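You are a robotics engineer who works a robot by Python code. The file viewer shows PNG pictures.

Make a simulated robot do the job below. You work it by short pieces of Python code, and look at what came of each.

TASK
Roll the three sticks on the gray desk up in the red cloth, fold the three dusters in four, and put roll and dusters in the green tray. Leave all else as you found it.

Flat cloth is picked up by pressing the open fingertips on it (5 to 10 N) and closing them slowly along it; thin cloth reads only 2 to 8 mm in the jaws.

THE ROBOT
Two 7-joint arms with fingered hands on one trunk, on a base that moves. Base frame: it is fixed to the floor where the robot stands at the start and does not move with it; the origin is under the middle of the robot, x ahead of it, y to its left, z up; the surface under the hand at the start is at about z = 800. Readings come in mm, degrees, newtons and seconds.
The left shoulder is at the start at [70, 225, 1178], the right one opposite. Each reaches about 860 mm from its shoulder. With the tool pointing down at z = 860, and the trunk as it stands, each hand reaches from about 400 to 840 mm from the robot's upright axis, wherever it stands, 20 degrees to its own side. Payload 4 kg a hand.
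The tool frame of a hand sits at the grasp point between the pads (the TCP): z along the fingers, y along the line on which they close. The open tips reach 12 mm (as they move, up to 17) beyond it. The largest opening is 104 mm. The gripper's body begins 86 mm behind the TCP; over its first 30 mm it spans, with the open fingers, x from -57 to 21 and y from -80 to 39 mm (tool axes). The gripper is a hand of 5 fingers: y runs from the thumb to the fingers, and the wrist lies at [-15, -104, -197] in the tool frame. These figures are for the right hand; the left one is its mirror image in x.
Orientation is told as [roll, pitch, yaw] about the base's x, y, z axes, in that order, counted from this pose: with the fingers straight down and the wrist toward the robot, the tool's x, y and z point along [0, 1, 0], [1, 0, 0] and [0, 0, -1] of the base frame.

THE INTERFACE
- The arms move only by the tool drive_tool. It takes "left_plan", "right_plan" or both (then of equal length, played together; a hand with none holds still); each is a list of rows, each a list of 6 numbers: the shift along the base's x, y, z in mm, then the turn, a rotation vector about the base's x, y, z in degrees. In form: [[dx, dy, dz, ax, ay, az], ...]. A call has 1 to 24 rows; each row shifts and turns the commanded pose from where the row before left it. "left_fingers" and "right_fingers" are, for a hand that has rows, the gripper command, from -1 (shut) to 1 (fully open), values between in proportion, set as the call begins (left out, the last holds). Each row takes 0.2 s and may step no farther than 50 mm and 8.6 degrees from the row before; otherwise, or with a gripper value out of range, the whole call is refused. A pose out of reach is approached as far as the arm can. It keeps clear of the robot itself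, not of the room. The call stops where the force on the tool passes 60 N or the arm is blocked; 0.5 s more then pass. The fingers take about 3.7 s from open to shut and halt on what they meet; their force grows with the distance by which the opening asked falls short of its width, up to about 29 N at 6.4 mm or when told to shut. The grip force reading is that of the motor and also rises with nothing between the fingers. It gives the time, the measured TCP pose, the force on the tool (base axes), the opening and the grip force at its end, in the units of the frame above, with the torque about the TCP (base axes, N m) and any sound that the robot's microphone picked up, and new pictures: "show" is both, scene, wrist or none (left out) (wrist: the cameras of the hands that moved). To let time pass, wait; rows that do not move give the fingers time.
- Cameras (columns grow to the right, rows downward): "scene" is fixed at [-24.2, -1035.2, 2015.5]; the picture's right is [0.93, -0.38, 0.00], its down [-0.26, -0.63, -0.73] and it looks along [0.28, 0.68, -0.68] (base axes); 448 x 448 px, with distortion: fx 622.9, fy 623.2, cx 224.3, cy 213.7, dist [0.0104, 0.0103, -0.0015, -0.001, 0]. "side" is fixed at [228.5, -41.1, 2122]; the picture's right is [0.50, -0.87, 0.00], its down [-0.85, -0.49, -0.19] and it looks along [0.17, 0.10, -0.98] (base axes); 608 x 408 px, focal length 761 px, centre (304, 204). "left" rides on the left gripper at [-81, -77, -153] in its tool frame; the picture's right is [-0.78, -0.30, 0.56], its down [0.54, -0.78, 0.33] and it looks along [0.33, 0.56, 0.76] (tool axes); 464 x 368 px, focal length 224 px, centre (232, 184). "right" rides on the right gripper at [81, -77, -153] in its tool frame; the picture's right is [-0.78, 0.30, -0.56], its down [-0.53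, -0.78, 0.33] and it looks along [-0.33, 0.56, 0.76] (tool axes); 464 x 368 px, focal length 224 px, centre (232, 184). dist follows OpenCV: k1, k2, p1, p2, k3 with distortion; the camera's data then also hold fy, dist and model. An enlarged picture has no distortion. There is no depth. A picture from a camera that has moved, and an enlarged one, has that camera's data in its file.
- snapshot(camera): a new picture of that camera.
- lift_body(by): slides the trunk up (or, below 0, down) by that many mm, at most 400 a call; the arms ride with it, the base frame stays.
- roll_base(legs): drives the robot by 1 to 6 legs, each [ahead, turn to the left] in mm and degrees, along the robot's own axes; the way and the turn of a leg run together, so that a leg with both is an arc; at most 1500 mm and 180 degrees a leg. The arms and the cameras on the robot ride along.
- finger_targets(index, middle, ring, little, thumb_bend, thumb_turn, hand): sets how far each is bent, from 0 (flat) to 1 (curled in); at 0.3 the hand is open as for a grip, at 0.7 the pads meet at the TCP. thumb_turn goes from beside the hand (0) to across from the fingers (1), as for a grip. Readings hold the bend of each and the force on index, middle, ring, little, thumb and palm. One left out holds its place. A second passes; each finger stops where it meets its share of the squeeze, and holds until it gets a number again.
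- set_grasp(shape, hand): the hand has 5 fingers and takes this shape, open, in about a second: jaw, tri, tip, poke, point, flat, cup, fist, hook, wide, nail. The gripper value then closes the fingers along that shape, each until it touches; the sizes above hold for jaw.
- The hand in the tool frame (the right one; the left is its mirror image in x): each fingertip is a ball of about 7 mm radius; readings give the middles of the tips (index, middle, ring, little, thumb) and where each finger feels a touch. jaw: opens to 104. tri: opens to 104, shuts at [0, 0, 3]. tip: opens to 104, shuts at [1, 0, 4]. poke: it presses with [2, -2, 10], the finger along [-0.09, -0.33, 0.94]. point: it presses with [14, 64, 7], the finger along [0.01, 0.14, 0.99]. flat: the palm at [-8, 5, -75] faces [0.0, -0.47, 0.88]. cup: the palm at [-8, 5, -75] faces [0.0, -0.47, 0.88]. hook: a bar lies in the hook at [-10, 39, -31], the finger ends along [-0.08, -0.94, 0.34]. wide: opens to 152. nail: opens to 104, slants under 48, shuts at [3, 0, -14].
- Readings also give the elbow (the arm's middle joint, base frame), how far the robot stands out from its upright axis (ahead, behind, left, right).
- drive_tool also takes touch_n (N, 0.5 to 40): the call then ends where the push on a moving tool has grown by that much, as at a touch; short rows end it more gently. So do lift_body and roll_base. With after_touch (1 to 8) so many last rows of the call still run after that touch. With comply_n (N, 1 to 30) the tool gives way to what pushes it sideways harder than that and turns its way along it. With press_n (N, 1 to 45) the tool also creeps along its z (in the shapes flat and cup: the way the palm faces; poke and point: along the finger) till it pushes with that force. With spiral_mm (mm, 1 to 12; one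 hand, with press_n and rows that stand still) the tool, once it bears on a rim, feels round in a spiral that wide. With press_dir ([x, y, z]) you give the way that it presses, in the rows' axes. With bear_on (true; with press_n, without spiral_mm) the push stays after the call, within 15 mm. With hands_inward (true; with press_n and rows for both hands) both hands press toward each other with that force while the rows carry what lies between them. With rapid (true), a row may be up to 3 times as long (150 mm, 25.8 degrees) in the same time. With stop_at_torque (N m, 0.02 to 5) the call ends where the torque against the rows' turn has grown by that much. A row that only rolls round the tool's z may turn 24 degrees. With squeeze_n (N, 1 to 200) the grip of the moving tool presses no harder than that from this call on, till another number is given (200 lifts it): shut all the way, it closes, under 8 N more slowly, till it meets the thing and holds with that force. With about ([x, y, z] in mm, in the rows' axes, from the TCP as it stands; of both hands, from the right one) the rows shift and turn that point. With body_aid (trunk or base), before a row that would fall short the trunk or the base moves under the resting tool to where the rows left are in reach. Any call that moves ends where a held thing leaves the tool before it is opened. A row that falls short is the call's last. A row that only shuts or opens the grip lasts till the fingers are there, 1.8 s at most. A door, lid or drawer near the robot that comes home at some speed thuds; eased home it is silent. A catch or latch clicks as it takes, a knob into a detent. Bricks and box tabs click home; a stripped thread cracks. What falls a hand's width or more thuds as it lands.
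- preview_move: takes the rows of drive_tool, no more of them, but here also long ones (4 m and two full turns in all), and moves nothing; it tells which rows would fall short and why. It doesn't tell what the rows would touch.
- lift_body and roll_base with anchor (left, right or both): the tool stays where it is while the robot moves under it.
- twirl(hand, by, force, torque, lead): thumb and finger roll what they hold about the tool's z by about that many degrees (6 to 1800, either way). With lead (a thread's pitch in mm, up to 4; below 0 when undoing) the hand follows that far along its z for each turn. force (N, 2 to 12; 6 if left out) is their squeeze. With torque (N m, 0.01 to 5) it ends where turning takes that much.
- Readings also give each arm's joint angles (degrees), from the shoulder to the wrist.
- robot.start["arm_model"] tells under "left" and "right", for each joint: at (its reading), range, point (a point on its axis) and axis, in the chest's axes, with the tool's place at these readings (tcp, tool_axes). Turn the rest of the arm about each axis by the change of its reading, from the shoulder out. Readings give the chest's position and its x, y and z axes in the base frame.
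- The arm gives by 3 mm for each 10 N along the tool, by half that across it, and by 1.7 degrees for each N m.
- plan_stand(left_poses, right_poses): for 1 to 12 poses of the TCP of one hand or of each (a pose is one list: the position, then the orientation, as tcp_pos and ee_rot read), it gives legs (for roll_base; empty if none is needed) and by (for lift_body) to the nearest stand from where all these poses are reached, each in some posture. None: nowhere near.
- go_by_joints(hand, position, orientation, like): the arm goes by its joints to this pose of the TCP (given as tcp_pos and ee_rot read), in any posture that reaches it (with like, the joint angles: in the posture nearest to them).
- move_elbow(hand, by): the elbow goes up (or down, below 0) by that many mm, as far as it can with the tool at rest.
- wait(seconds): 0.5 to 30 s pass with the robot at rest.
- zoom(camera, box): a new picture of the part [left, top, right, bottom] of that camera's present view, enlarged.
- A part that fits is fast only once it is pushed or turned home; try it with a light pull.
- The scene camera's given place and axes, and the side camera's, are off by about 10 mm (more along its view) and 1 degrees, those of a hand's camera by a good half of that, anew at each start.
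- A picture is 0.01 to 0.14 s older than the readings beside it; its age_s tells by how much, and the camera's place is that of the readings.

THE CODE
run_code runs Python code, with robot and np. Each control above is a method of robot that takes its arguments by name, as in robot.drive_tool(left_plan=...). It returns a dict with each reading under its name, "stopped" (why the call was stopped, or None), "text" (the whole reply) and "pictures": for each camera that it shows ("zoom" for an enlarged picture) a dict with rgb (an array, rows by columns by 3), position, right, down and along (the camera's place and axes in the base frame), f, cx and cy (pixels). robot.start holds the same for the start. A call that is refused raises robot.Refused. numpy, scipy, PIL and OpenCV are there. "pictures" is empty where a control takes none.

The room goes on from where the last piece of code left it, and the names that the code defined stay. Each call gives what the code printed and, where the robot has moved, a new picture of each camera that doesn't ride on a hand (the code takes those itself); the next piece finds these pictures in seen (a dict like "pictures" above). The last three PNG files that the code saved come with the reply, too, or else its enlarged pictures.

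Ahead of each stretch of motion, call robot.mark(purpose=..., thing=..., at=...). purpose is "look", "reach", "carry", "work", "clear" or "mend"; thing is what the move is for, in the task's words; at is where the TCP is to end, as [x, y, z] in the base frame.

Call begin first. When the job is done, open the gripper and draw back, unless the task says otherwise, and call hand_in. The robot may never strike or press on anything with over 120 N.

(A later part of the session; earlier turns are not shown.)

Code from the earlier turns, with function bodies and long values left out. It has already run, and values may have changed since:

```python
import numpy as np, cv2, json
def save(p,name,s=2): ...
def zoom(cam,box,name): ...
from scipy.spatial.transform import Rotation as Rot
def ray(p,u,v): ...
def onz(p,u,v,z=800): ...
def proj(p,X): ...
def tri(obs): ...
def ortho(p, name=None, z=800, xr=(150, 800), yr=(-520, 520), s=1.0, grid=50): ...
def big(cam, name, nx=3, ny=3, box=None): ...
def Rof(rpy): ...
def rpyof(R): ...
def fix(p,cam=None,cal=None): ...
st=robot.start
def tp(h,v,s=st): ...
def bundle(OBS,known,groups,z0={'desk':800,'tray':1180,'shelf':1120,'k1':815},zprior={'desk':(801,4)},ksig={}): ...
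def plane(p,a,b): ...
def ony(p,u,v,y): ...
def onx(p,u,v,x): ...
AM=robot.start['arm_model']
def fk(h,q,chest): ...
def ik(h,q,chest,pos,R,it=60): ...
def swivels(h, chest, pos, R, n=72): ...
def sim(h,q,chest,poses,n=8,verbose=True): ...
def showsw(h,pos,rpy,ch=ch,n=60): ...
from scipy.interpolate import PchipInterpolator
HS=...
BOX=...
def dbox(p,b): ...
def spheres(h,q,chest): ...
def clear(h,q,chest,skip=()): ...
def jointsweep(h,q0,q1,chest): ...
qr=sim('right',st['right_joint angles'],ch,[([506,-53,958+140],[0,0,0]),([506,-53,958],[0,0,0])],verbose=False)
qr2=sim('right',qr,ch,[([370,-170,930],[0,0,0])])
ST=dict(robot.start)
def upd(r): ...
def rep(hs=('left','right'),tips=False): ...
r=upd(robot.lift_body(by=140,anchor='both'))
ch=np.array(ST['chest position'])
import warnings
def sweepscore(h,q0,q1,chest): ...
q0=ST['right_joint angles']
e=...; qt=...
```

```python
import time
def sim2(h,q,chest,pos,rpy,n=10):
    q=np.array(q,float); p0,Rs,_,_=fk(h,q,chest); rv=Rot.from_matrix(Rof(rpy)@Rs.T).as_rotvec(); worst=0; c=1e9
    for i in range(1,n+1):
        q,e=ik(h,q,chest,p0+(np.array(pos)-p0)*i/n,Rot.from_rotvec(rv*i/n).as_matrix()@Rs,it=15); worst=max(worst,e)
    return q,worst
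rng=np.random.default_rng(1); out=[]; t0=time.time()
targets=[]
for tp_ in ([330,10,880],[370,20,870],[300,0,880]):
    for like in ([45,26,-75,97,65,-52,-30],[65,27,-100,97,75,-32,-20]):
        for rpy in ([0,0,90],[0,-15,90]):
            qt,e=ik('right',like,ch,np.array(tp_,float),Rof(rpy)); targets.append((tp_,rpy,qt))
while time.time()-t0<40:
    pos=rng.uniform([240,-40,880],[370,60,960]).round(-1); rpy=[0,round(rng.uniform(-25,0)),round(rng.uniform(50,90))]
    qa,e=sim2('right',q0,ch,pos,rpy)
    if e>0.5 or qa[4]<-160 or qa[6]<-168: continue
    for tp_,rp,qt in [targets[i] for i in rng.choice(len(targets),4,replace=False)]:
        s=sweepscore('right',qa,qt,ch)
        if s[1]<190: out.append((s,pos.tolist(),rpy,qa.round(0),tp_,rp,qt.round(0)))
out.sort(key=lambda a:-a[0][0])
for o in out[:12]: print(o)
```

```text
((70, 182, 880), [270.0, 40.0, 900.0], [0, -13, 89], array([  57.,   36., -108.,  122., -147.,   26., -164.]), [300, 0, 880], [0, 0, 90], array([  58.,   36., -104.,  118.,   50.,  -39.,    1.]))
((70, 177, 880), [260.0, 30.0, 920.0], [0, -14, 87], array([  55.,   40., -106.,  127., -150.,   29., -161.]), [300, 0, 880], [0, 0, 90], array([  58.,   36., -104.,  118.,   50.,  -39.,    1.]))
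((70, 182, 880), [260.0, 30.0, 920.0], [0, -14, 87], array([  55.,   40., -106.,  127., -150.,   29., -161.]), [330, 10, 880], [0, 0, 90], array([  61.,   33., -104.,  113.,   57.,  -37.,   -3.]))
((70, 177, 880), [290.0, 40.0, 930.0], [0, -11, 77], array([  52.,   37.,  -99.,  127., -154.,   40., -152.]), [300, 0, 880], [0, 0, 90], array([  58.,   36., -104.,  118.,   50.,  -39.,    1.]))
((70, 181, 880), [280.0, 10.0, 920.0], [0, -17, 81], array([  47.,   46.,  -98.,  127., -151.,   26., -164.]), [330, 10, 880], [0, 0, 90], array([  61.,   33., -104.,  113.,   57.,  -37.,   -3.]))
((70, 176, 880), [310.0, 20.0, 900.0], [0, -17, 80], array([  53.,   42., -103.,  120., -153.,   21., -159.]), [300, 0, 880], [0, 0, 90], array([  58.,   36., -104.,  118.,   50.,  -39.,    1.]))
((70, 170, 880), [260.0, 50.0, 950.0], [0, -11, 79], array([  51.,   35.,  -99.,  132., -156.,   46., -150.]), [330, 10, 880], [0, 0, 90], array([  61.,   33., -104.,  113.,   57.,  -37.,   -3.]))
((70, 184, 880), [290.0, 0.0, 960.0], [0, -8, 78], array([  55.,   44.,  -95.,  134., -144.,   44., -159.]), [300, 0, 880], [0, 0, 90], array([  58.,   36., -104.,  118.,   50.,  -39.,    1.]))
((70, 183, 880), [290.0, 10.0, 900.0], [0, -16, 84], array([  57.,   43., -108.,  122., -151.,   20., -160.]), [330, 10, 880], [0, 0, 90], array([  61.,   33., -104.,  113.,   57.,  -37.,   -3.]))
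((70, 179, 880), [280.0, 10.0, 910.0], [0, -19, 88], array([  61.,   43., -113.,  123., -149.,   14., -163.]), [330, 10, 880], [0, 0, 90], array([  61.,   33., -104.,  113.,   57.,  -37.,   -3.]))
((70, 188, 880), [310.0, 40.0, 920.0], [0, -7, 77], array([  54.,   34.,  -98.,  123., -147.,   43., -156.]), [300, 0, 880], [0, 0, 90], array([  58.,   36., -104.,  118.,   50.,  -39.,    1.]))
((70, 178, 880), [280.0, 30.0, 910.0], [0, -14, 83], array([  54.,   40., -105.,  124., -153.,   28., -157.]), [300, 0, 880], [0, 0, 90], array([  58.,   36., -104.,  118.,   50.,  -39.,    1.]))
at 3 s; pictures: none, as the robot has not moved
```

```python
def cur(h): return np.array(ST[h+'_tcp_pos'],float),Rof(ST[h+'_ee_rot'])
def asR(o): 
    o=np.asarray(o,float); return o if o.shape==(3,3) else Rof(o)
def mkpath(ways,v=40,w=7.5,start=None,ease=True,nmin=1):
    # ways: {hand:[(pos,rpy),...]} with the same number of points for each hand
    D={}; 
    for h,W in ways.items():
        p0,Rs=(start[h] if start and h in start else cur(h)); Rs=asR(Rs)
        P=np.array([p0]+[np.array(a[0],float) for a in W]); Rl=[Rs]+[asR(a[1]) for a in W]
        D[h]=(P,Rl)
    m=len(next(iter(ways.values())))
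    seg=np.array([max(max(np.linalg.norm(P[i+1]-P[i])/v,np.degrees(Rot.from_matrix(Rl[i+1]@Rl[i].T).magnitude())/w,0.05) for P,Rl in D.values()) for i in range(m)])
    s=np.r_[0,np.cumsum(seg)]; n=max(nmin,int(np.ceil(s[-1]+(1.0 if ease and s[-1]>1.5 else 0))))
    while True:
        wt=np.ones(n)
        if ease and n>=3: wt[0]=0.55; wt[-1]=0.45
        ss=np.r_[0,np.cumsum(wt)]/wt.sum()*s[-1]; rows={}; poses={}; ok=True
        for h,(P,Rl) in D.items():
            pp=PchipInterpolator(s,P)(ss)
            RR=[]
            for x in ss:
                i=min(np.searchsorted(s,x,side='right')-1,m-1); t=(x-s[i])/seg[i]
                RR.append(Rot.from_rotvec(Rot.from_matrix(Rl[i+1]@Rl[i].T).as_rotvec()*t).as_matrix()@Rl[i])
            rw=[list(pp[i+1]-pp[i])+list(np.degrees(Rot.from_matrix(RR[i+1]@RR[i].T).as_rotvec())) for i in range(n)]
            rw=np.array(rw); rows[h]=rw; poses[h]=list(zip(pp[1:],RR[1:]))
            if np.linalg.norm(rw[:,:3],axis=1).max()>49.5 or np.linalg.norm(rw[:,3:],axis=1).max()>8.5: ok=False
        if ok: return rows,poses
        n+=1
def check(poses,q0=None,chest=None,quiet=False):
    chest=np.array(ST['chest position']) if chest is None else np.array(chest); res={}
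    for h,L in poses.items():
        q=np.array(q0[h] if q0 and h in q0 else ST[h+'_joint angles'],float); worst=0; c=(1e9,); rg=np.array(AM[h]['range']); mg=1e9
        for p,R in L:
            q,e=ik(h,q,chest,p,R,it=20); worst=max(worst,e); c=min(c,clear(h,q,chest,skip=('desk',))); mg=min(mg,(q-rg[:,0]).min(),(rg[:,1]-q).min())
        res[h]=q
        if not quiet: print(' chk',h,len(L),'rows q',q.round(0),'elbow',fk(h,q,chest)[2][3].round(0),'err',round(worst,1),'margin',round(mg),'clear',round(c[0]),c[1:])
    return res
def go(left=None,right=None,lf=None,rf=None,v=40,w=7.5,dry=False,hold=0,ease=True,nmin=1,quiet=False,**kw):
    ways={h:W for h,W in (('left',left),('right',right)) if W is not None}
    rows,poses=mkpath(ways,v,w,ease=ease,nmin=nmin)
    if hold: rows={h:np.r_[r,np.zeros((hold,6))] for h,r in rows.items()}
    n=len(next(iter(rows.values())))
    if dry:
        check(poses); print(robot.preview_move(**{h+'_plan':r[:24].round(3).tolist() for h,r in rows.items()})['text']); return
    k=int(np.ceil(n/24)); b=np.linspace(0,n,k+1).round().astype(int)
    for i in range(k):
        a={h+'_plan':r[b[i]:b[i+1]].round(3).tolist() for h,r in rows.items()}
        if i==0:
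            if lf is not None: a['left_fingers']=lf
            if rf is not None: a['right_fingers']=rf
        r=upd(robot.drive_tool(**a,**kw))
        if r['stopped']: print('STOPPED',r['stopped']); break
    extra={k_:v_ for k_,v_ in r.items() if k_ not in robot.start}
    if extra and not quiet: print(extra)
    return r
def gv(gap): return float(np.clip(gap/104*2-1,-1,1))
go(right=[([440,-30,935],[0,-4,22]),([290,25,915],[0,-12,80])],dry=True)
robot.mark(purpose='reach',thing='black stick',at=[415,20,815])
r=go(right=[([440,-30,935],[0,-4,22]),([290,25,915],[0,-12,80])],rf=gv(38)); rep(['right'],tips=True)
ch=np.array(ST['chest position'])
for like in ([61,33,-104,113,57,-37,-3],[50,32,-88,113,55,-50,-10]):
    qt,e=ik('right',like,ch,np.array([330,15,880.]),Rof([0,0,90])); print(qt,sweepscore('right',ST['right_joint angles'],qt,ch))
```

```text
chk right 12 rows q [  42.   41.  -89.  125. -145.   38. -170.] elbow [ 245. -425. 1121.] err 20.2 margin 0 clear 45 ('hand13', 'shelf')
right hand would fall short: row 5, 6, 7, 8 (row 5: joint 5 at its end (1 is at the shoulder); short by 18.0 mm and 6.0 degrees; another posture of the arm reaches the last pose; with body_aid the robot looks for a place from which the rows are in reach)
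right fingertips at the last pose, as now bent (base frame): [[294.0, 82.0, 925.0], [311.0, 81.0, 924.0], [327.0, 77.0, 928.0], [341.0, 68.0, 946.0], [280.0, -32.0, 902.0]]
{'right hand out of reach, approached as far as the arm can': 'row 5 (row 5: joint 5 at its end (1 is at the shoulder); short by 18.0 mm and 6.0 degrees)', "right joints allow a turn about the tool's z of": [340.0, -70.0]}
t 4.2 stopped None chest [-0.1, -0.2, 1317.3]
right [425.8, -25.2, 933.2] [0.5, -4.5, 27.1] F [0.7, 0.5, 0.8] gap 36.8 grip 0.1 ff [0.0, 0.0, 0.1, 0.0, 0.0, 0.1] 
   q [74.4, 31.9, -114.0, 121.4, -164.0, 62.6, -91.1] elbow [347.0, -384.0, 1232.0] clear 90 ('fore0.2', 'shelf')
   tips [[6.5, 23.0, 3.4], [-11.2, 23.9, 3.2], [-27.1, 27.2, 0.6], [-42.2, 28.5, -12.8], [0.2, -21.4, 2.2]] bend [0.59, 0.56, 0.55, 0.55, 0.57, 1.0]
[  60.8   32.1 -103.9  112.4   56.2  -37.4   -2.6] (70, 198, 880)
[ 48.   33.3 -88.9 112.4  56.2 -47.  -12.1] (64, 226, 880)
at 4 s; pictures: scene, side
```

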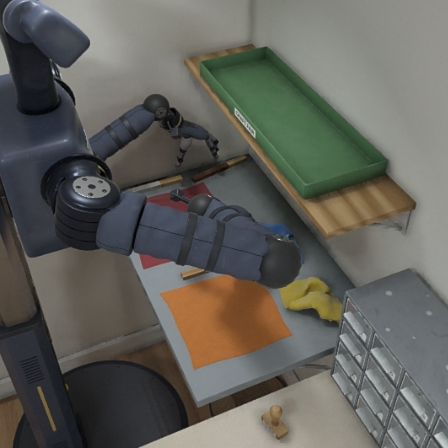

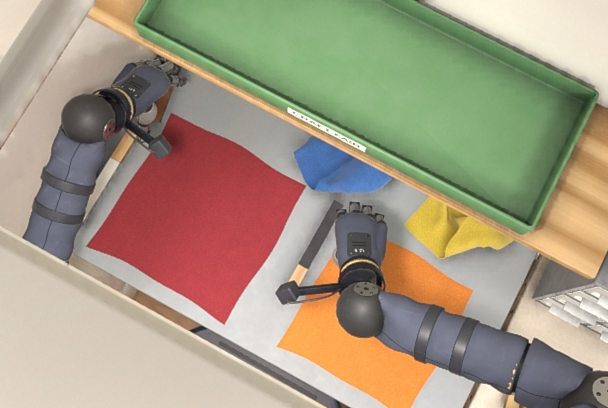

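```python
q0=ST['right_joint angles']; out=[]
for tp_ in ([330,15,880],[360,20,880],[390,20,880],[360,20,900],[390,20,900],[410,20,880]):
    for like in ([61,33,-104,113,57,-37,-3],[72,30,-118,110,60,-28,0],[82,24,-130,108,65,-20,3]):
        for rpy in ([0,0,90],[0,-12,90]):
            qt,e=ik('right',like,ch,np.array(tp_,float),Rof(rpy)); out.append((sweepscore('right',q0,qt,ch),tp_,rpy,qt.round(0),fk('right',qt,ch)[2][3].round(0)))
for o in out:
    if o[0][1]<192 and o[0][0]>35: print(o)
```

```text
((60, 170, 880), [330, 15, 880], [0, -12, 90], array([  59.,   37., -106.,  111.,   64.,  -21.,  -14.]), array([ 302., -411., 1173.]))
((69, 177, 880), [330, 15, 880], [0, 0, 90], array([  70.,   29., -114.,  112.,   54.,  -30.,    6.]), array([ 345., -372., 1207.]))
((60, 150, 880), [330, 15, 880], [0, -12, 90], array([  67.,   35., -116.,  111.,   57.,  -14.,   -2.]), array([ 325., -400., 1201.]))
((67, 163, 880), [330, 15, 880], [0, 0, 90], array([  75.,   27., -121.,  112.,   51.,  -26.,   14.]), array([ 359., -359., 1231.]))
((59, 139, 880), [330, 15, 880], [0, -12, 90], array([  71.,   33., -121.,  111.,   50.,  -11.,    7.]), array([ 336., -392., 1214.]))
((60, 173, 880), [360, 20, 880], [0, -12, 90], array([  63.,   35., -108.,  106.,   76.,  -19.,  -24.]), array([ 319., -398., 1185.]))
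((66, 174, 880), [360, 20, 880], [0, 0, 90], array([  73.,   27., -116.,  107.,   63.,  -27.,   -0.]), array([ 357., -359., 1222.]))
((56, 155, 880), [360, 20, 880], [0, -12, 90], array([  74.,   31., -122.,  106.,   72.,   -9.,  -12.]), array([ 348., -378., 1226.]))
((60, 160, 880), [360, 20, 880], [0, 0, 90], array([  80.,   24., -124.,  107.,   61.,  -21.,    8.]), array([ 372., -342., 1251.]))
((54, 145, 880), [360, 20, 880], [0, -12, 90], array([  77.,   29., -127.,  106.,   62.,   -5.,    1.]), array([ 357., -369., 1240.]))
((60, 182, 880), [390, 20, 880], [0, -12, 90], array([  65.,   33., -107.,  101.,   91.,  -20.,  -37.]), array([ 326., -390., 1189.]))
((49, 175, 880), [390, 20, 880], [0, 0, 90], array([  77.,   25., -119.,  102.,   75.,  -23.,   -9.]), array([ 367., -347., 1238.]))
((55, 181, 880), [390, 20, 880], [0, -12, 90], array([  74.,   30., -119.,  101.,  101.,  -11.,  -41.]), array([ 350., -375., 1225.]))
((40, 165, 880), [390, 20, 880], [0, 0, 90], array([  85.,   20., -130.,  102.,   75.,  -14.,   -2.]), array([ 383., -321., 1277.]))
((37, 174, 880), [390, 20, 880], [0, -12, 90], array([  89.,   17., -143.,  101.,   79.,   11.,   -3.]), array([ 389., -310., 1299.]))
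((60, 190, 900), [360, 20, 900], [0, 0, 90], array([  66.,   31., -103.,  110.,   65.,  -37.,   -7.]), array([ 335., -378., 1192.]))
((66, 167, 900), [360, 20, 900], [0, -12, 90], array([  64.,   36., -106.,  109.,   75.,  -21.,  -21.]), array([ 318., -404., 1192.]))
((67, 169, 900), [360, 20, 900], [0, 0, 90], array([  75.,   28., -115.,  110.,   65.,  -28.,    1.]), array([ 358., -363., 1234.]))
((60, 149, 900), [360, 20, 900], [0, -12, 90], array([  75.,   32., -120.,  109.,   72.,  -11.,  -11.]), array([ 346., -386., 1234.]))
((60, 155, 900), [360, 20, 900], [0, 0, 90], array([  82.,   24., -124.,  110.,   62.,  -22.,    9.]), array([ 373., -346., 1265.]))
((59, 139, 900), [360, 20, 900], [0, -12, 90], array([  80.,   30., -126.,  109.,   63.,   -7.,    1.]), array([ 358., -374., 1253.]))
((53, 190, 900), [390, 20, 900], [0, 0, 90], array([  68.,   29., -104.,  104.,   73.,  -36.,  -14.]), array([ 343., -370., 1201.]))
((64, 175, 900), [390, 20, 900], [0, -12, 90], array([  66.,   34., -106.,  103.,   89.,  -21.,  -33.]), array([ 327., -396., 1198.]))
((47, 170, 900), [390, 20, 900], [0, 0, 90], array([  79.,   26., -118.,  104.,   76.,  -25.,   -8.]), array([ 367., -352., 1250.]))
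((55, 172, 900), [390, 20, 900], [0, -12, 90], array([  78.,   30., -121.,  103.,  100.,  -10.,  -36.]), array([ 355., -376., 1244.]))
((40, 159, 900), [390, 20, 900], [0, 0, 90], array([  88.,   20., -129.,  104.,   77.,  -15.,   -1.]), array([ 384., -326., 1292.]))
((37, 172, 896), [390, 20, 900], [0, -12, 90], array([  93.,   17., -144.,  103.,   81.,   11.,   -3.]), array([ 389., -312., 1318.]))
((60, 188, 880), [410, 20, 880], [0, -12, 90], array([  64.,   32., -104.,   97.,   98.,  -22.,  -45.]), array([ 326., -386., 1184.]))
((36, 180, 880), [410, 20, 880], [0, 0, 90], array([  78.,   23., -120.,   98.,   85.,  -22.,  -18.]), array([ 371., -340., 1245.]))
((57, 189, 880), [410, 20, 880], [0, -12, 90], array([  70.,   31., -113.,   97.,  107.,  -16.,  -49.]), array([ 343., -377., 1210.]))
at 4 s; pictures: none, as the robot has not moved
```

```python
qt,e=ik('right',[73,27,-116,107,63,-27,0],ch,np.array([360,20,880.]),Rof([0,0,90]))
robot.mark(purpose='reach',thing='black stick',at=[415,20,815])
try:
    r=upd(robot.go_by_joints(hand='right',position=[360,20,880],orientation=[0,0,90],like=qt.round(1).tolist())); rep(['right'],tips=True)
except robot.Refused as e: print('refused',e)
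def snap(cam,name=None,s=2):
    p=dict(robot.snapshot(camera=cam)['pictures'][cam]); p['cam']=cam
    if name: save(p,name+'.png',s)
    return p
p1=snap('right','r'); ortho(fix(p1),'o1.png',z=811.5,xr=(250,600),yr=(-150,200),s=2)
```

```text
t 9.7 stopped None chest [0.1, 0.0, 1317.5]
right [359.7, 20.4, 879.8] [0.0, -0.1, 90.0] F [1.4, 0.4, 0.8] gap 38.9 grip 0.1 ff [0.0, 0.1, 0.0, 0.1, 0.0, 0.1] 
   q [71.9, 27.5, -114.6, 107.1, 63.5, -28.0, -1.4] elbow [354.0, -361.0, 1216.0] clear 72 ('fore0.5', 'shelf')
   tips [[6.2, 26.0, 3.1], [-11.5, 26.8, 3.2], [-27.1, 27.2, 0.6], [-42.2, 28.5, -12.8], [-0.2, -26.5, 3.2]] bend [0.56, 0.56, 0.55, 0.55, 0.55, 1.0]
at 10 s; pictures: scene, side, r.png, o1.png
```

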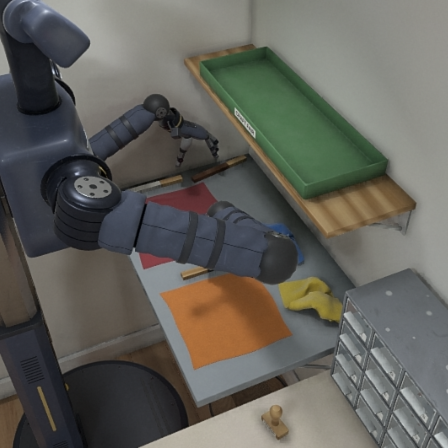

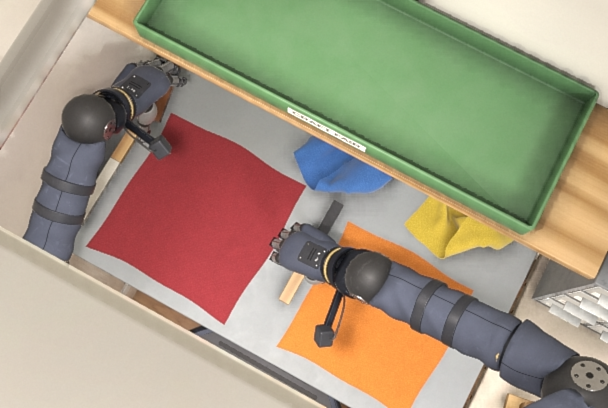

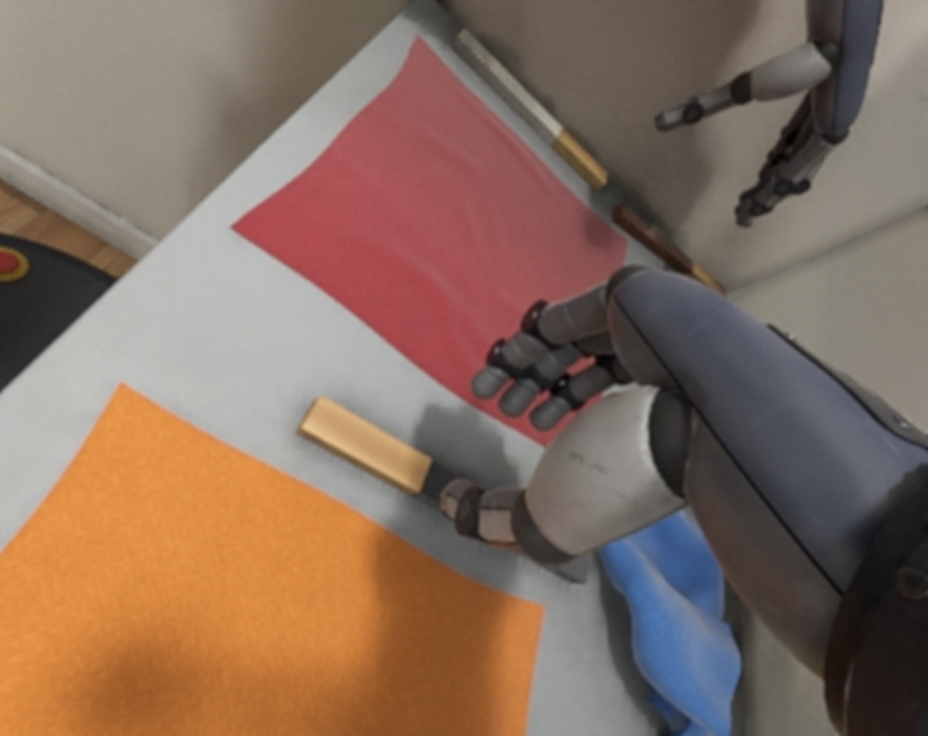

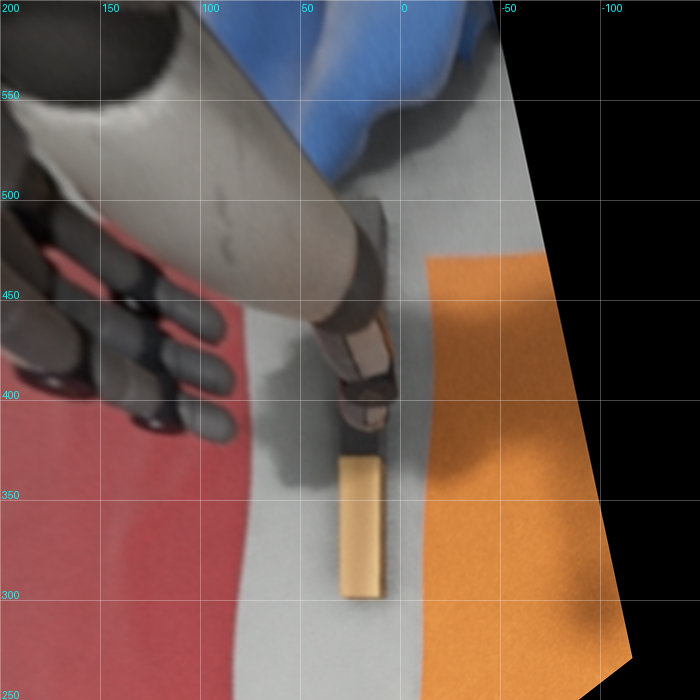

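```python
br2=big('right','bright2',3,3)
ch=np.array(ST['chest position'])
def plan(ways,q0=None,start=None,**k):
    rows,poses=mkpath(ways,start=start,**k); return check(poses,q0=q0)
W=[([420,20.5,850],[0,0,90]),([425,20.5,812],[0,0,90]),([420,40,860],[0,0,80]),([340,190,850],[0,0,10]),([330,204,815],[0,0,0])]
plan({'right':W})
ql,e=ik('right',[40,27,-70,107,55,-60,-25],ch,*cur('right')); print(ql,fk('right',ql,ch)[2][3])
plan({'right':W},q0={'right':ql})
rows,_=mkpath({'right':W}); print(robot.preview_move(right_plan=rows['right'].round(2).tolist())['text'])
```

```text
chk right 16 rows q [ 30. -15. -94.  73.  -6. -89.  94.] elbow [ 228. -120. 1047.] err 0.0 margin 8 clear 40 ('fore0.5', 'shelf')
[ 35.8  29.  -70.7 107.   58.  -57.8 -25.3] [ 249.4 -368.6 1080. ]
 chk right 16 rows q [  8. -18. -69.  73. -34. -81.  72.] elbow [ 120. -103. 1014.] err 0.0 margin 5 clear 83 ('hand14', 'shelf')
right hand would fall short: row 15 (row 15: the arm would meet the robot's body; short by 18.0 mm and 6.0 degrees; the last pose is in reach with the trunk moved by -150.0 mm; with body_aid the robot looks for a place from which the rows are in reach)
right fingertips at the last pose, as now bent (base frame): [[356.0, 210.0, 811.0], [356.0, 193.0, 812.0], [357.0, 177.0, 815.0], [359.0, 162.0, 827.0], [303.0, 204.0, 812.0]]
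at 10 s; pictures: scene, side, bright2.png
```

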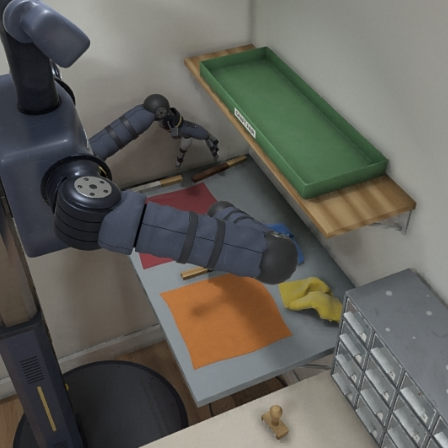

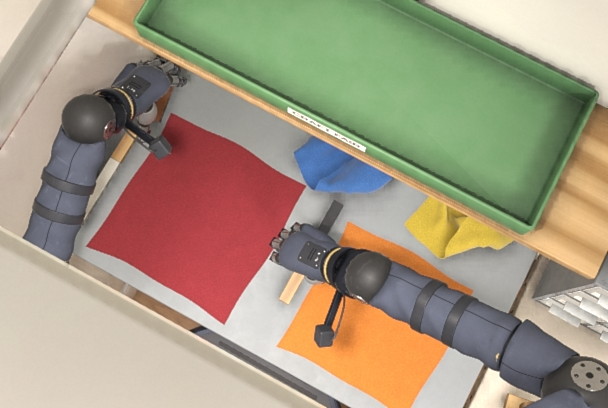

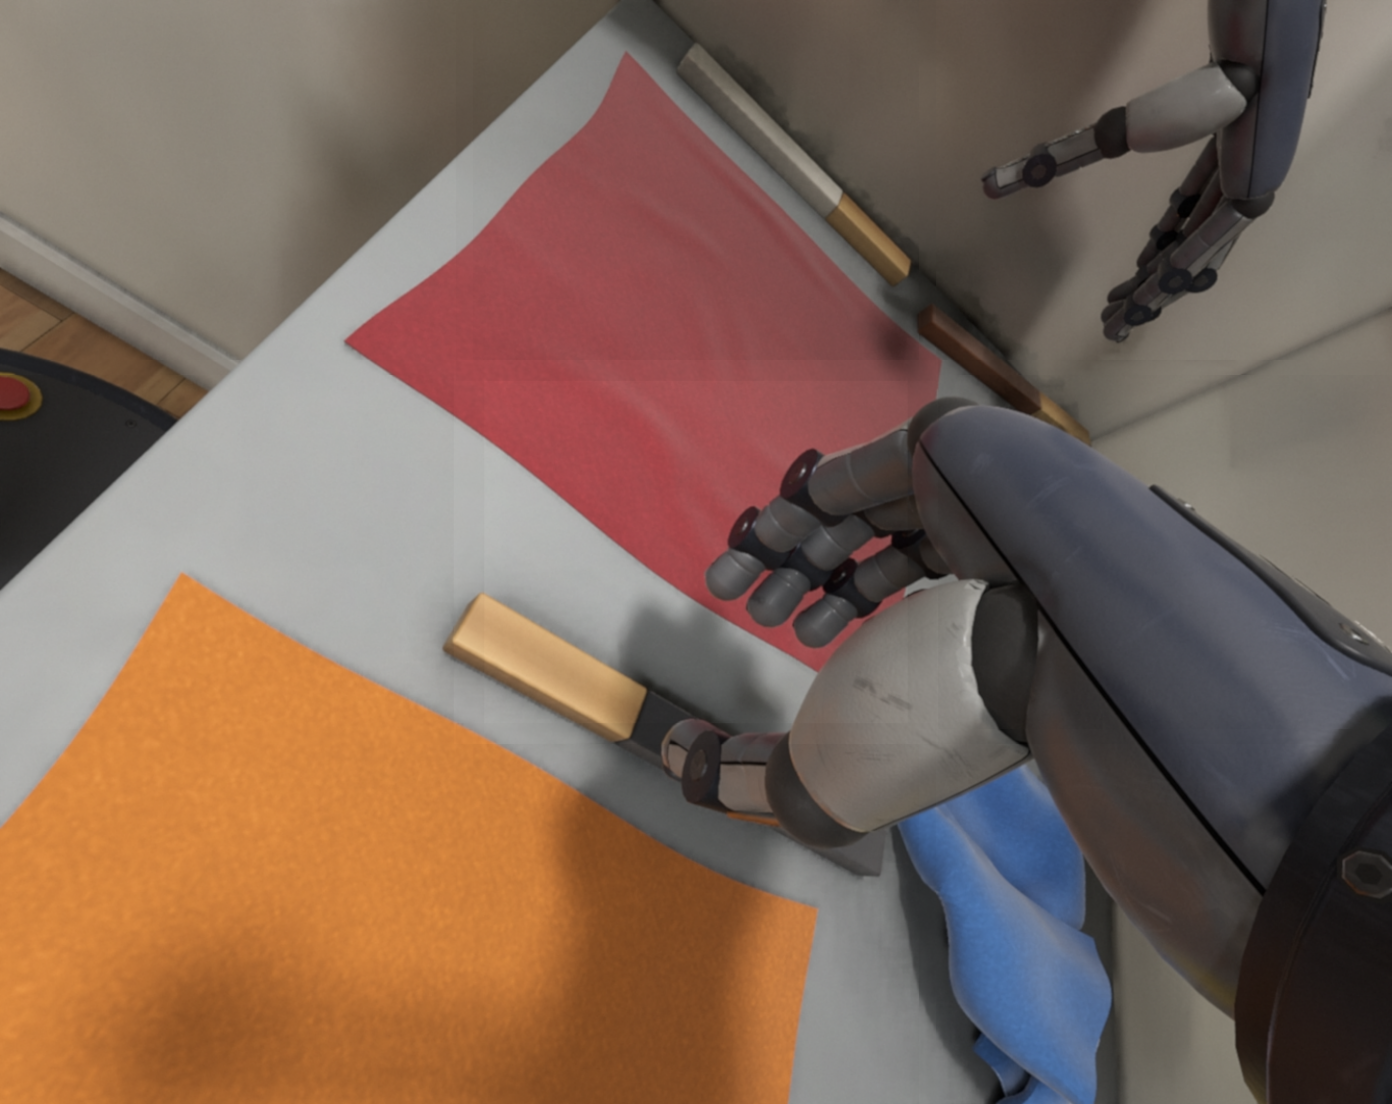

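```python
def pv(**ways):
    rows,_=mkpath(ways,v=45,w=8,ease=False); t=robot.preview_move(**{h+'_plan':r.round(2).tolist() for h,r in rows.items()})['text']
    print('\n'.join(l for l in t.split('\n') if 'fingertips' not in l))
for gx,px in ((430,330),(440,330),(450,330),(430,345)):
    y=228-(gx-401); print(gx,px,y)
    pv(right=[([gx,20.5,812],[0,0,90]),([gx-5,40,860],[0,0,80]),([px+10,y-15,850],[0,0,10]),([px,y,814],[0,0,0]),([px,y,850],[0,0,0])])
```

```text
430 330 199
right hand would fall short: row 21 (row 21: the arm would meet the robot's body; short by 15.0 mm and 3.0 degrees; the last pose is in reach with the trunk moved by -100.0 mm; with body_aid the robot looks for a place from which the rows are in reach)
440 330 189
right hand would fall short: row 22 (row 22: the arm would meet the robot's body; short by 7.0 mm and 1.0 degrees; the last pose is in reach with the trunk moved by -50.0 mm; with body_aid the robot looks for a place from which the rows are in reach)
450 330 179
every row is in reach
430 345 199
right hand would fall short: row 21, 22 (row 21: the arm would meet the robot's body; short by 12.0 mm and 2.0 degrees; the last pose is in reach with the trunk moved by -50.0 mm; with body_aid the robot looks for a place from which the rows are in reach)
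at 10 s; pictures: scene, side
```

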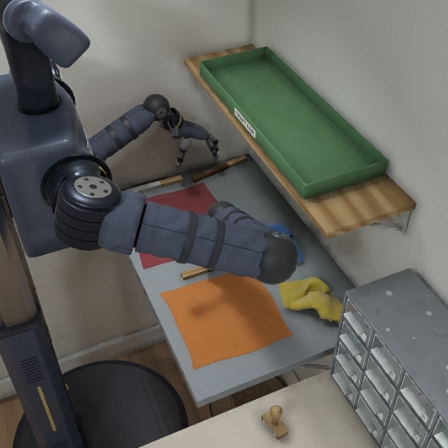

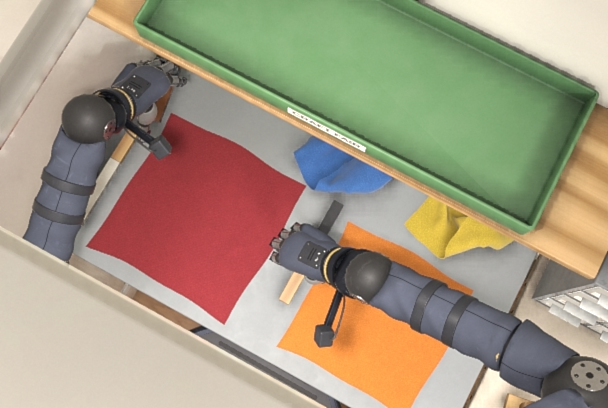

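```python
W=[([445,20.5,845],[0,0,90]),([450,20.5,812],[0,0,90])]
plan({'right':W})
robot.mark(purpose='reach',thing='black stick',at=[450,20,812])
r=upd(robot.move_elbow(hand='right',by=-120)); rep(['right'])
plan({'right':W})
for gx,px in ((440,330),(450,330)):
    y=228-(gx-401); print(gx,px,y)
    pv(right=[([gx,20.5,812],[0,0,90]),([gx-5,40,860],[0,0,80]),([px+10,y-15,850],[0,0,10]),([px,y,814],[0,0,0]),([px,y,850],[0,0,0])])
```

```text
chk right 5 rows q [  66.   20. -113.   79.  101.  -25.  -44.] elbow [ 357. -318. 1183.] err 0.0 margin 30 clear 31 ('fore0.5', 'shelf')
t 11.2 stopped None chest [-0.1, 0.2, 1317.2]
right [360.2, 19.9, 879.9] [-0.1, -0.1, 90.1] F [0.6, 0.5, 0.4] gap 38.9 grip 0.2 ff [0.0, 0.0, 0.0, 0.0, 0.1, 0.0] 
   q [39.6, 30.1, -75.2, 107.0, 59.4, -54.9, -23.3] elbow [262.0, -374.0, 1093.0] clear 98 ('hand14', 'shelf')
 chk right 5 rows q [ 42.  21. -74.  79.  74. -49. -46.] elbow [ 285. -325. 1087.] err 0.0 margin 42 clear 70 ('hand14', 'shelf')
440 330 189
right hand would fall short: row 23 (row 23: the arm would meet the robot's body; short by 6.0 mm and 3.0 degrees; the last pose is in reach with the trunk moved by -50.0 mm; with body_aid the robot looks for a place from which the rows are in reach)
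450 330 179
every row is in reach
at 11 s; pictures: scene, side
```

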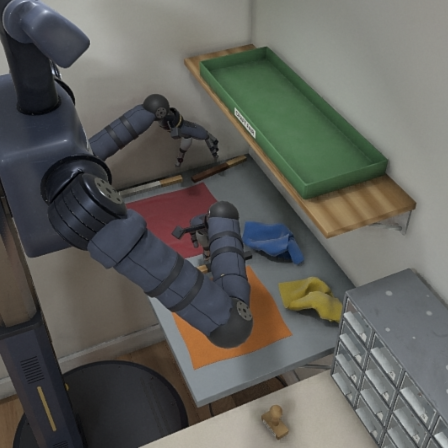

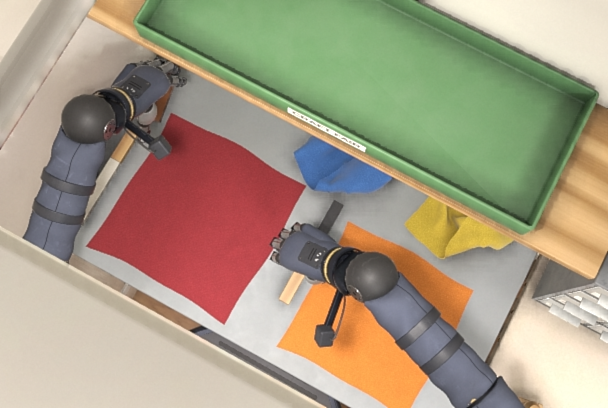

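```python
robot.mark(purpose='reach',thing='black stick',at=[450,21,811])
r=go(right=[([440,21.5,845],[0,0,90]),([450,21.5,819],[0,0,90])])
r=go(right=[([450,21.5,803],[0,0,90])],v=3,ease=False,touch_n=5); rep(['right'],tips=True)
```

```text
{"right joints allow a turn about the tool's z of": [120.0, -110.0]}
STOPPED stopped in row 5 (right hand): the force on the tool changed by as much as was asked; the commanded pose now lies on the row's line, as far along as the tool got
{'right_touch': [[10.0, 26.9, 12.1], None, None, None, None], "right joints allow a turn about the tool's z of": [120.0, -100.0], 'stopped in row 5 (right hand)': "the force on the tool changed by as much as was asked; the commanded pose now lies on the row's line, as far along as the tool got"}
t 13.9 stopped stopped in row 5 (right hand): the force on the tool changed by as much as was asked; the commanded pose now lies on the row's line, as far along as the tool got chest [-0.0, 0.1, 1317.2]
right [450.2, 22.1, 812.1] [0.0, 0.0, 89.8] F [0.5, -0.5, 2.1] gap 39.4 grip 0.0 ff [0.5, 0.0, 0.1, 0.0, 0.1, 0.0] 
   q [41.7, 20.6, -73.6, 78.7, 72.9, -49.5, -46.0] elbow [284.0, -323.0, 1085.1] clear 106 ('fore0.8', 'shelf')
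   tips [[6.2, 26.0, 3.1], [-11.5, 26.8, 3.2], [-27.1, 27.2, 0.6], [-42.2, 28.5, -12.8], [-0.2, -26.5, 3.2]] bend [0.56, 0.56, 0.55, 0.55, 0.54, 1.0]
at 14 s; pictures: scene, side
```

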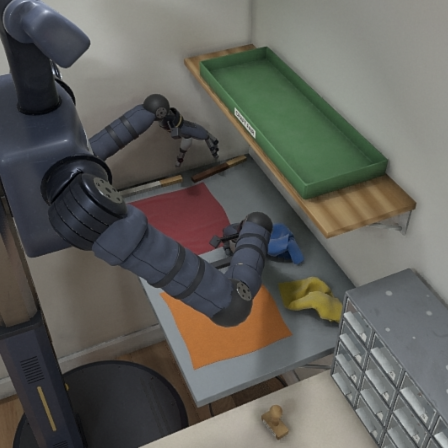

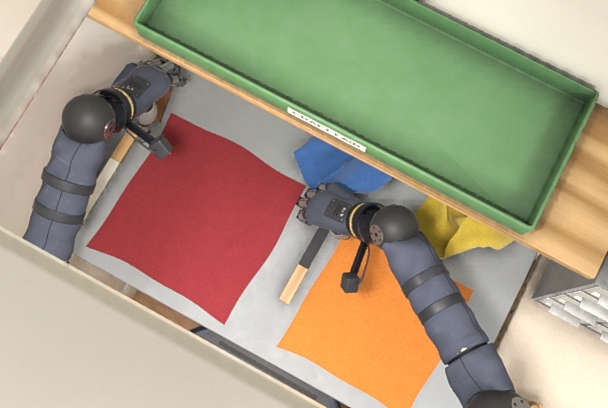

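```python
def still(n=1,lf=None,rf=None,hands=None,**kw):
    a={}
    hands=hands or [h for h,f in (('left',lf),('right',rf)) if f is not None]
    for h in hands: a[h+'_plan']=[[0]*6]*n
    if lf is not None: a['left_fingers']=lf
    if rf is not None: a['right_fingers']=rf
    r=upd(robot.drive_tool(**a,**kw))
    extra={k_:v_ for k_,v_ in r.items() if k_ not in robot.start and 'allow' not in k_}
    if extra: print(extra)
    return r
r=still(1,rf=-1,squeeze_n=18); rep(['right'],tips=True)
p1=zoom('right',[130,130,350,330],'z1')
```

```text
{'left_mean force': [0.6, 0.68, -0.96], 'right_mean force': [0.34, -0.2, 3.46], 'right_touch': [[6.6, 8.4, 5.0], [-11.2, 5.9, 4.4], [-28.6, 5.9, 0.0], None, [-0.2, -12.0, 2.3]]}
t 16.1 stopped None chest [-0.0, 0.2, 1317.2]
right [450.3, 21.9, 812.6] [0.0, 0.0, 89.8] F [-0.1, -0.3, 4.4] gap 11.7 grip 18.1 ff [11.9, 4.8, 1.6, 0.0, 16.7, 0.1] 
   q [41.7, 20.7, -73.6, 78.7, 72.9, -49.5, -46.0] elbow [284.0, -324.0, 1086.0] clear 106 ('fore0.8', 'shelf')
   tips [[6.3, 11.3, 4.1], [-10.7, 10.9, 4.0], [-27.8, 11.0, 0.1], [-43.6, 7.3, -12.5], [0.5, -17.7, 3.6]] bend [0.66, 0.67, 0.67, 0.71, 0.61, 1.0]
z1 (368, 464, 3) 412.9 217.3 99.4
at 16 s; pictures: scene, side, z1.png
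```

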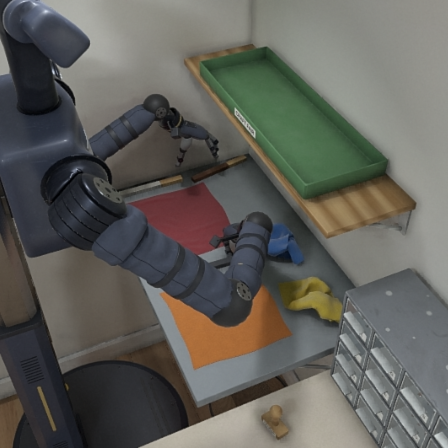

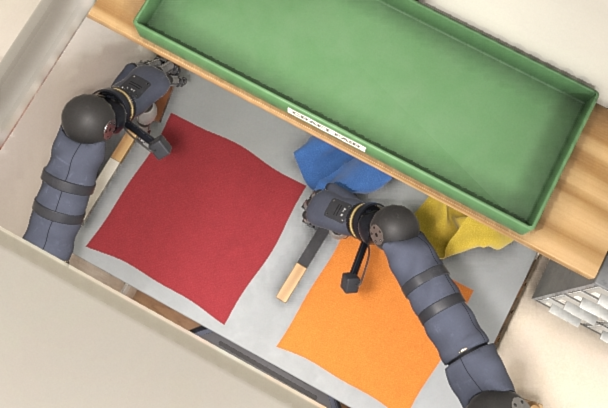

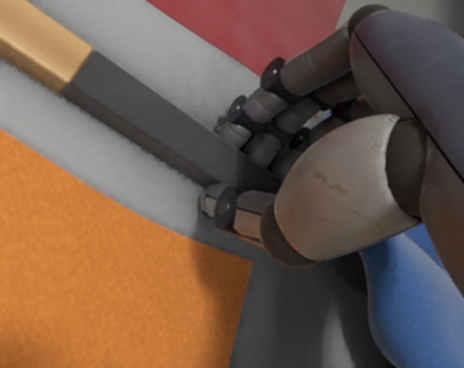

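```python
robot.mark(purpose='carry',thing='black stick onto the red cloth',at=[333,179,815])
r=go(right=[([448,24,840],[0,0,90]),([425,50,865],[0,0,70]),([345,165,855],[0,0,10]),([333,179,830],[0,0,0])]); rep(['right'],tips=True)
p1=snap('right','r'); ps=big('side','bside2',2,2,box=[60,90,360,340])
ortho(fix(p1),'o1.png',z=831,xr=(200,450),yr=(60,400),s=2)
```

```text
{'right_touch': [[6.6, 7.1, 3.6], [-10.9, 6.2, 4.0], [-26.2, 6.2, 0.2], None, [0.7, -13.7, 3.1]], "right joints allow a turn about the tool's z of": [0.0, -90.0]}
t 20.4 stopped None chest [0.1, 0.4, 1316.9]
right [332.0, 179.1, 829.4] [-0.1, 0.2, 0.1] F [1.3, -0.5, 1.1] gap 11.1 grip 18.2 ff [12.0, 4.6, 1.1, 0.1, 17.6, 0.1] 
   q [34.7, -10.6, -96.2, 81.8, -1.0, -92.5, 95.9] elbow [251.0, -145.0, 1052.0] clear 153 ('hand15', 'lwall')
   tips [[6.3, 11.3, 4.1], [-10.7, 10.9, 4.0], [-27.1, 11.3, 0.5], [-43.6, 7.3, -12.5], [0.5, -17.7, 3.6]] bend [0.67, 0.67, 0.68, 0.71, 0.61, 1.0]
at 20 s; pictures: scene, side, r.png, bside2.png, o1.png
```

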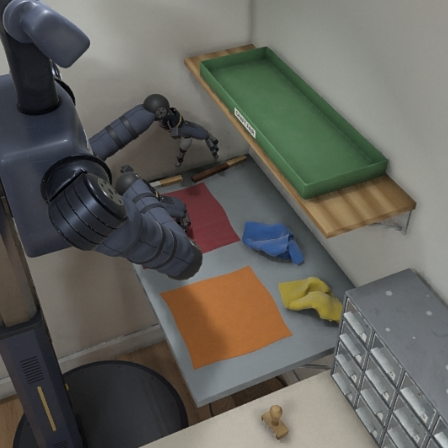

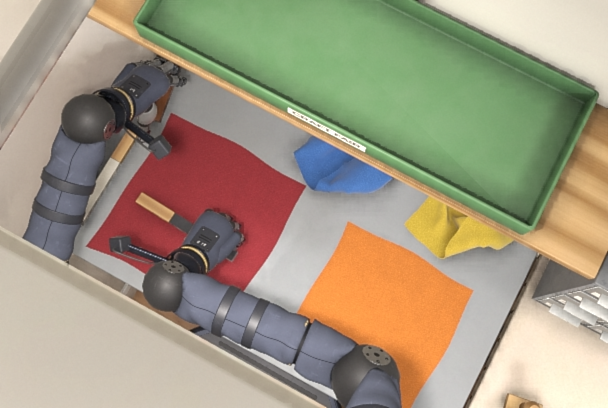

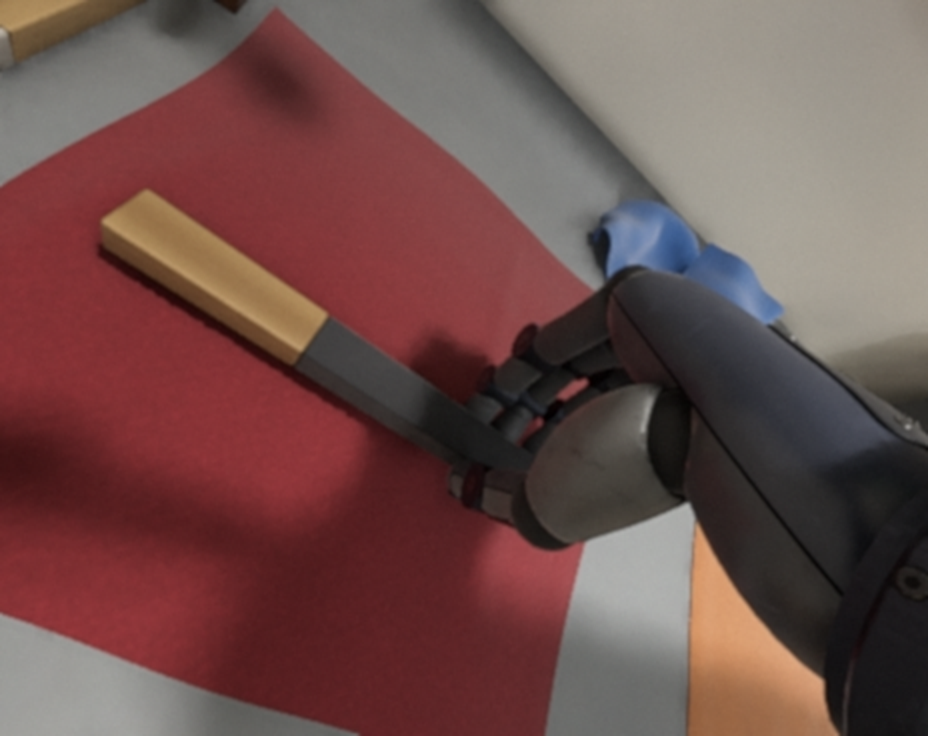

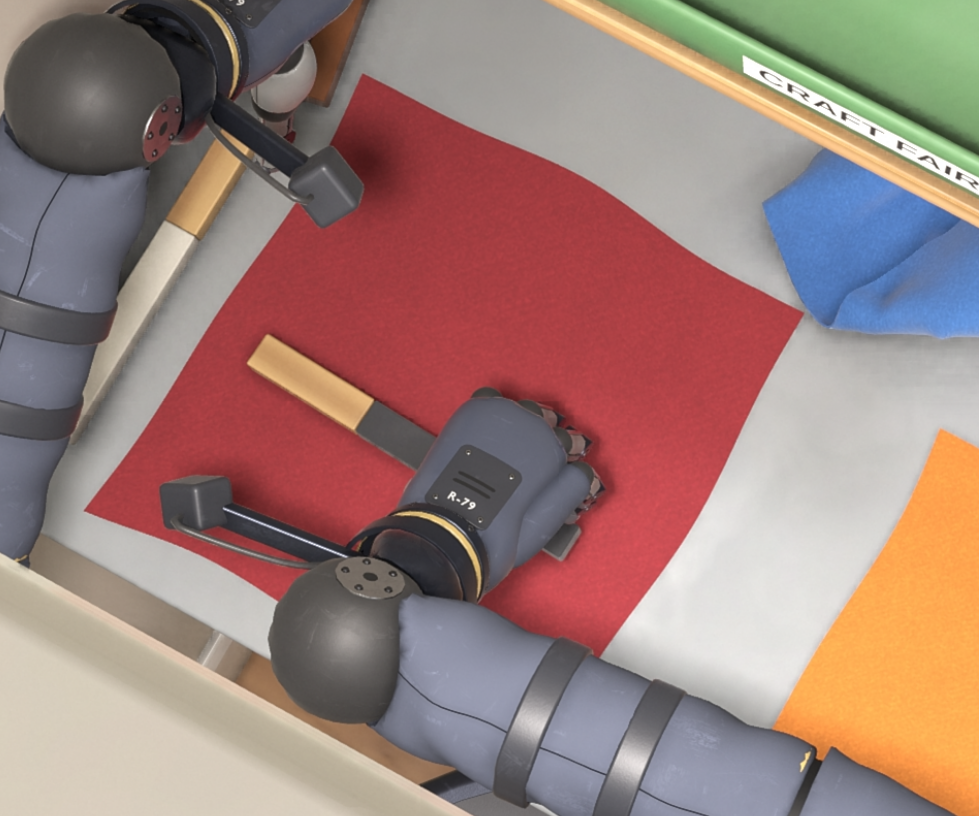

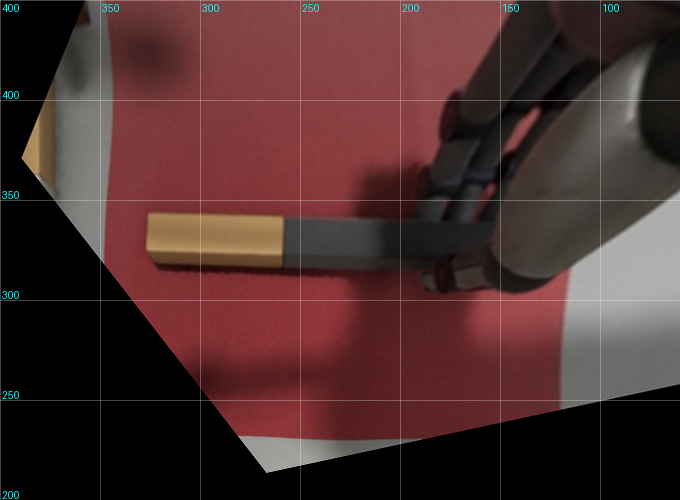

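```python
robot.mark(purpose='carry',thing='black stick onto the red cloth',at=[332,179,814])
r=go(right=[([332,179,808],[0,0,1.2])],v=5,ease=False,touch_n=5); rep(['right'])
robot.mark(purpose='clear',thing='black stick',at=[300,20,880])
r=still(1,rf=gv(32)); rep(['right'],tips=True)
p=cur('right')[0]
WR=[(p+[0,-3,35],[0,0,0]),([315,80,885],[0,0,5]),([300,10,885],[0,0,10])]
WL=[([465,345,905],[0,0,8]),([400,340,885],[0,2,55]),([358,372,850],[0,2,90])]
go(left=WL,right=WR,dry=True)
```

```text
STOPPED stopped in row 5 (right hand): the force on the tool changed by as much as was asked; the commanded pose now lies on the row's line, as far along as the tool got
{'right_touch': [[5.2, 6.6, 4.0], [-11.5, 5.3, 3.9], [-27.3, 5.8, 0.3], None, [0.3, -14.1, 2.7]], "right joints allow a turn about the tool's z of": [0.0, -100.0], 'stopped in row 5 (right hand)': "the force on the tool changed by as much as was asked; the commanded pose now lies on the row's line, as far along as the tool got"}
t 22.1 stopped stopped in row 5 (right hand): the force on the tool changed by as much as was asked; the commanded pose now lies on the row's line, as far along as the tool got chest [-0.3, 0.1, 1317.6]
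right [331.8, 179.3, 812.7] [0.4, 0.0, 0.9] F [0.1, 0.1, 2.7] gap 10.7 grip 17.8 ff [10.6, 4.8, 1.6, 0.0, 18.3, 0.0] 
   q [35.1, -10.5, -98.6, 79.3, -0.5, -89.1, 98.0] elbow [252.0, -145.0, 1054.0] clear 155 ('hand15', 'lwall')
{'left_mean force': [0.68, 0.2, -0.82], 'right_mean force': [0.94, -0.1, 2.31]}
t 23.7 stopped None chest [0.2, 0.2, 1317.7]
right [332.6, 178.8, 812.4] [0.3, 0.0, 0.8] F [1.4, -0.4, 2.1] gap 33.0 grip 0.1 ff [0.1, 0.0, 0.1, 0.0, 0.0, 0.1] 
   q [35.1, -10.5, -98.6, 79.3, -0.5, -89.1, 98.0] elbow [252.0, -146.0, 1054.0] clear 155 ('hand15', 'lwall')
   tips [[5.7, 22.6, 4.1], [-11.8, 23.8, 3.0], [-27.0, 24.3, 0.5], [-43.5, 25.9, -11.9], [0.1, -24.2, 2.5]] bend [0.57, 0.58, 0.57, 0.58, 0.58, 1.0]
 chk left 14 rows q [ -4. -17.  22. 113. -45. -86.  60.] elbow [ 69. 138. 999.] err 0.0 margin 6 clear 1 ('hand5', 'lwall')
 chk right 14 rows q [  41.   21. -102.  124.   -1.  -97.   93.] elbow [ 275. -324. 1079.] err 0.0 margin 13 clear 155 ('hand15', 'lwall')
every row is in reach
left fingertips at the last pose, as now bent (base frame): [[364.0, 430.0, 845.0], [347.0, 431.0, 844.0], [330.0, 432.0, 848.0], [315.0, 430.0, 867.0], [358.0, 313.0, 850.0]]
right fingertips at the last pose, as now bent (base frame): [[322.0, 20.0, 881.0], [326.0, 3.0, 882.0], [328.0, -12.0, 885.0], [333.0, -28.0, 897.0], [276.0, 6.0, 882.0]]
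at 24 s; pictures: scene, side
```

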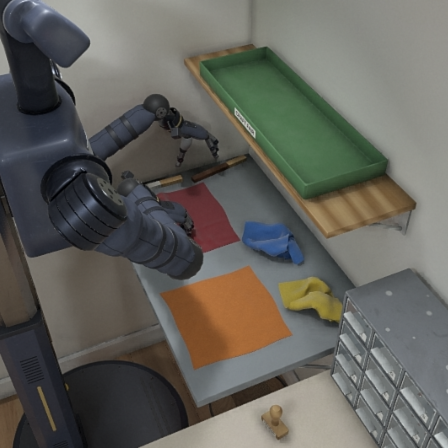

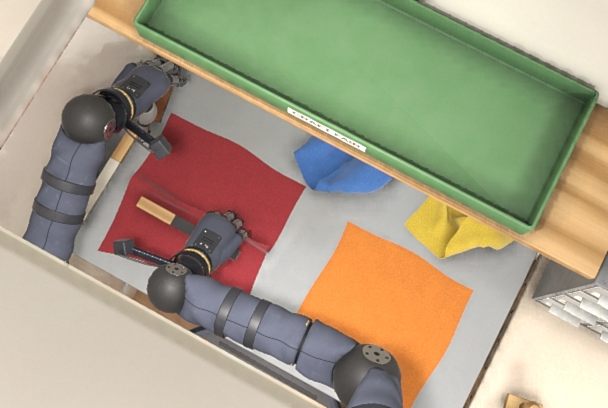

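```python
ps=big('side','bside2',2,2,box=[60,90,360,340]); pr=big('right','bright2',2,2)
ortho(fix(ps),'o1.png',z=801,xr=(190,540),yr=(50,450),s=2.4)
```

```text
at 24 s; pictures: bside2.png, bright2.png, o1.png
```

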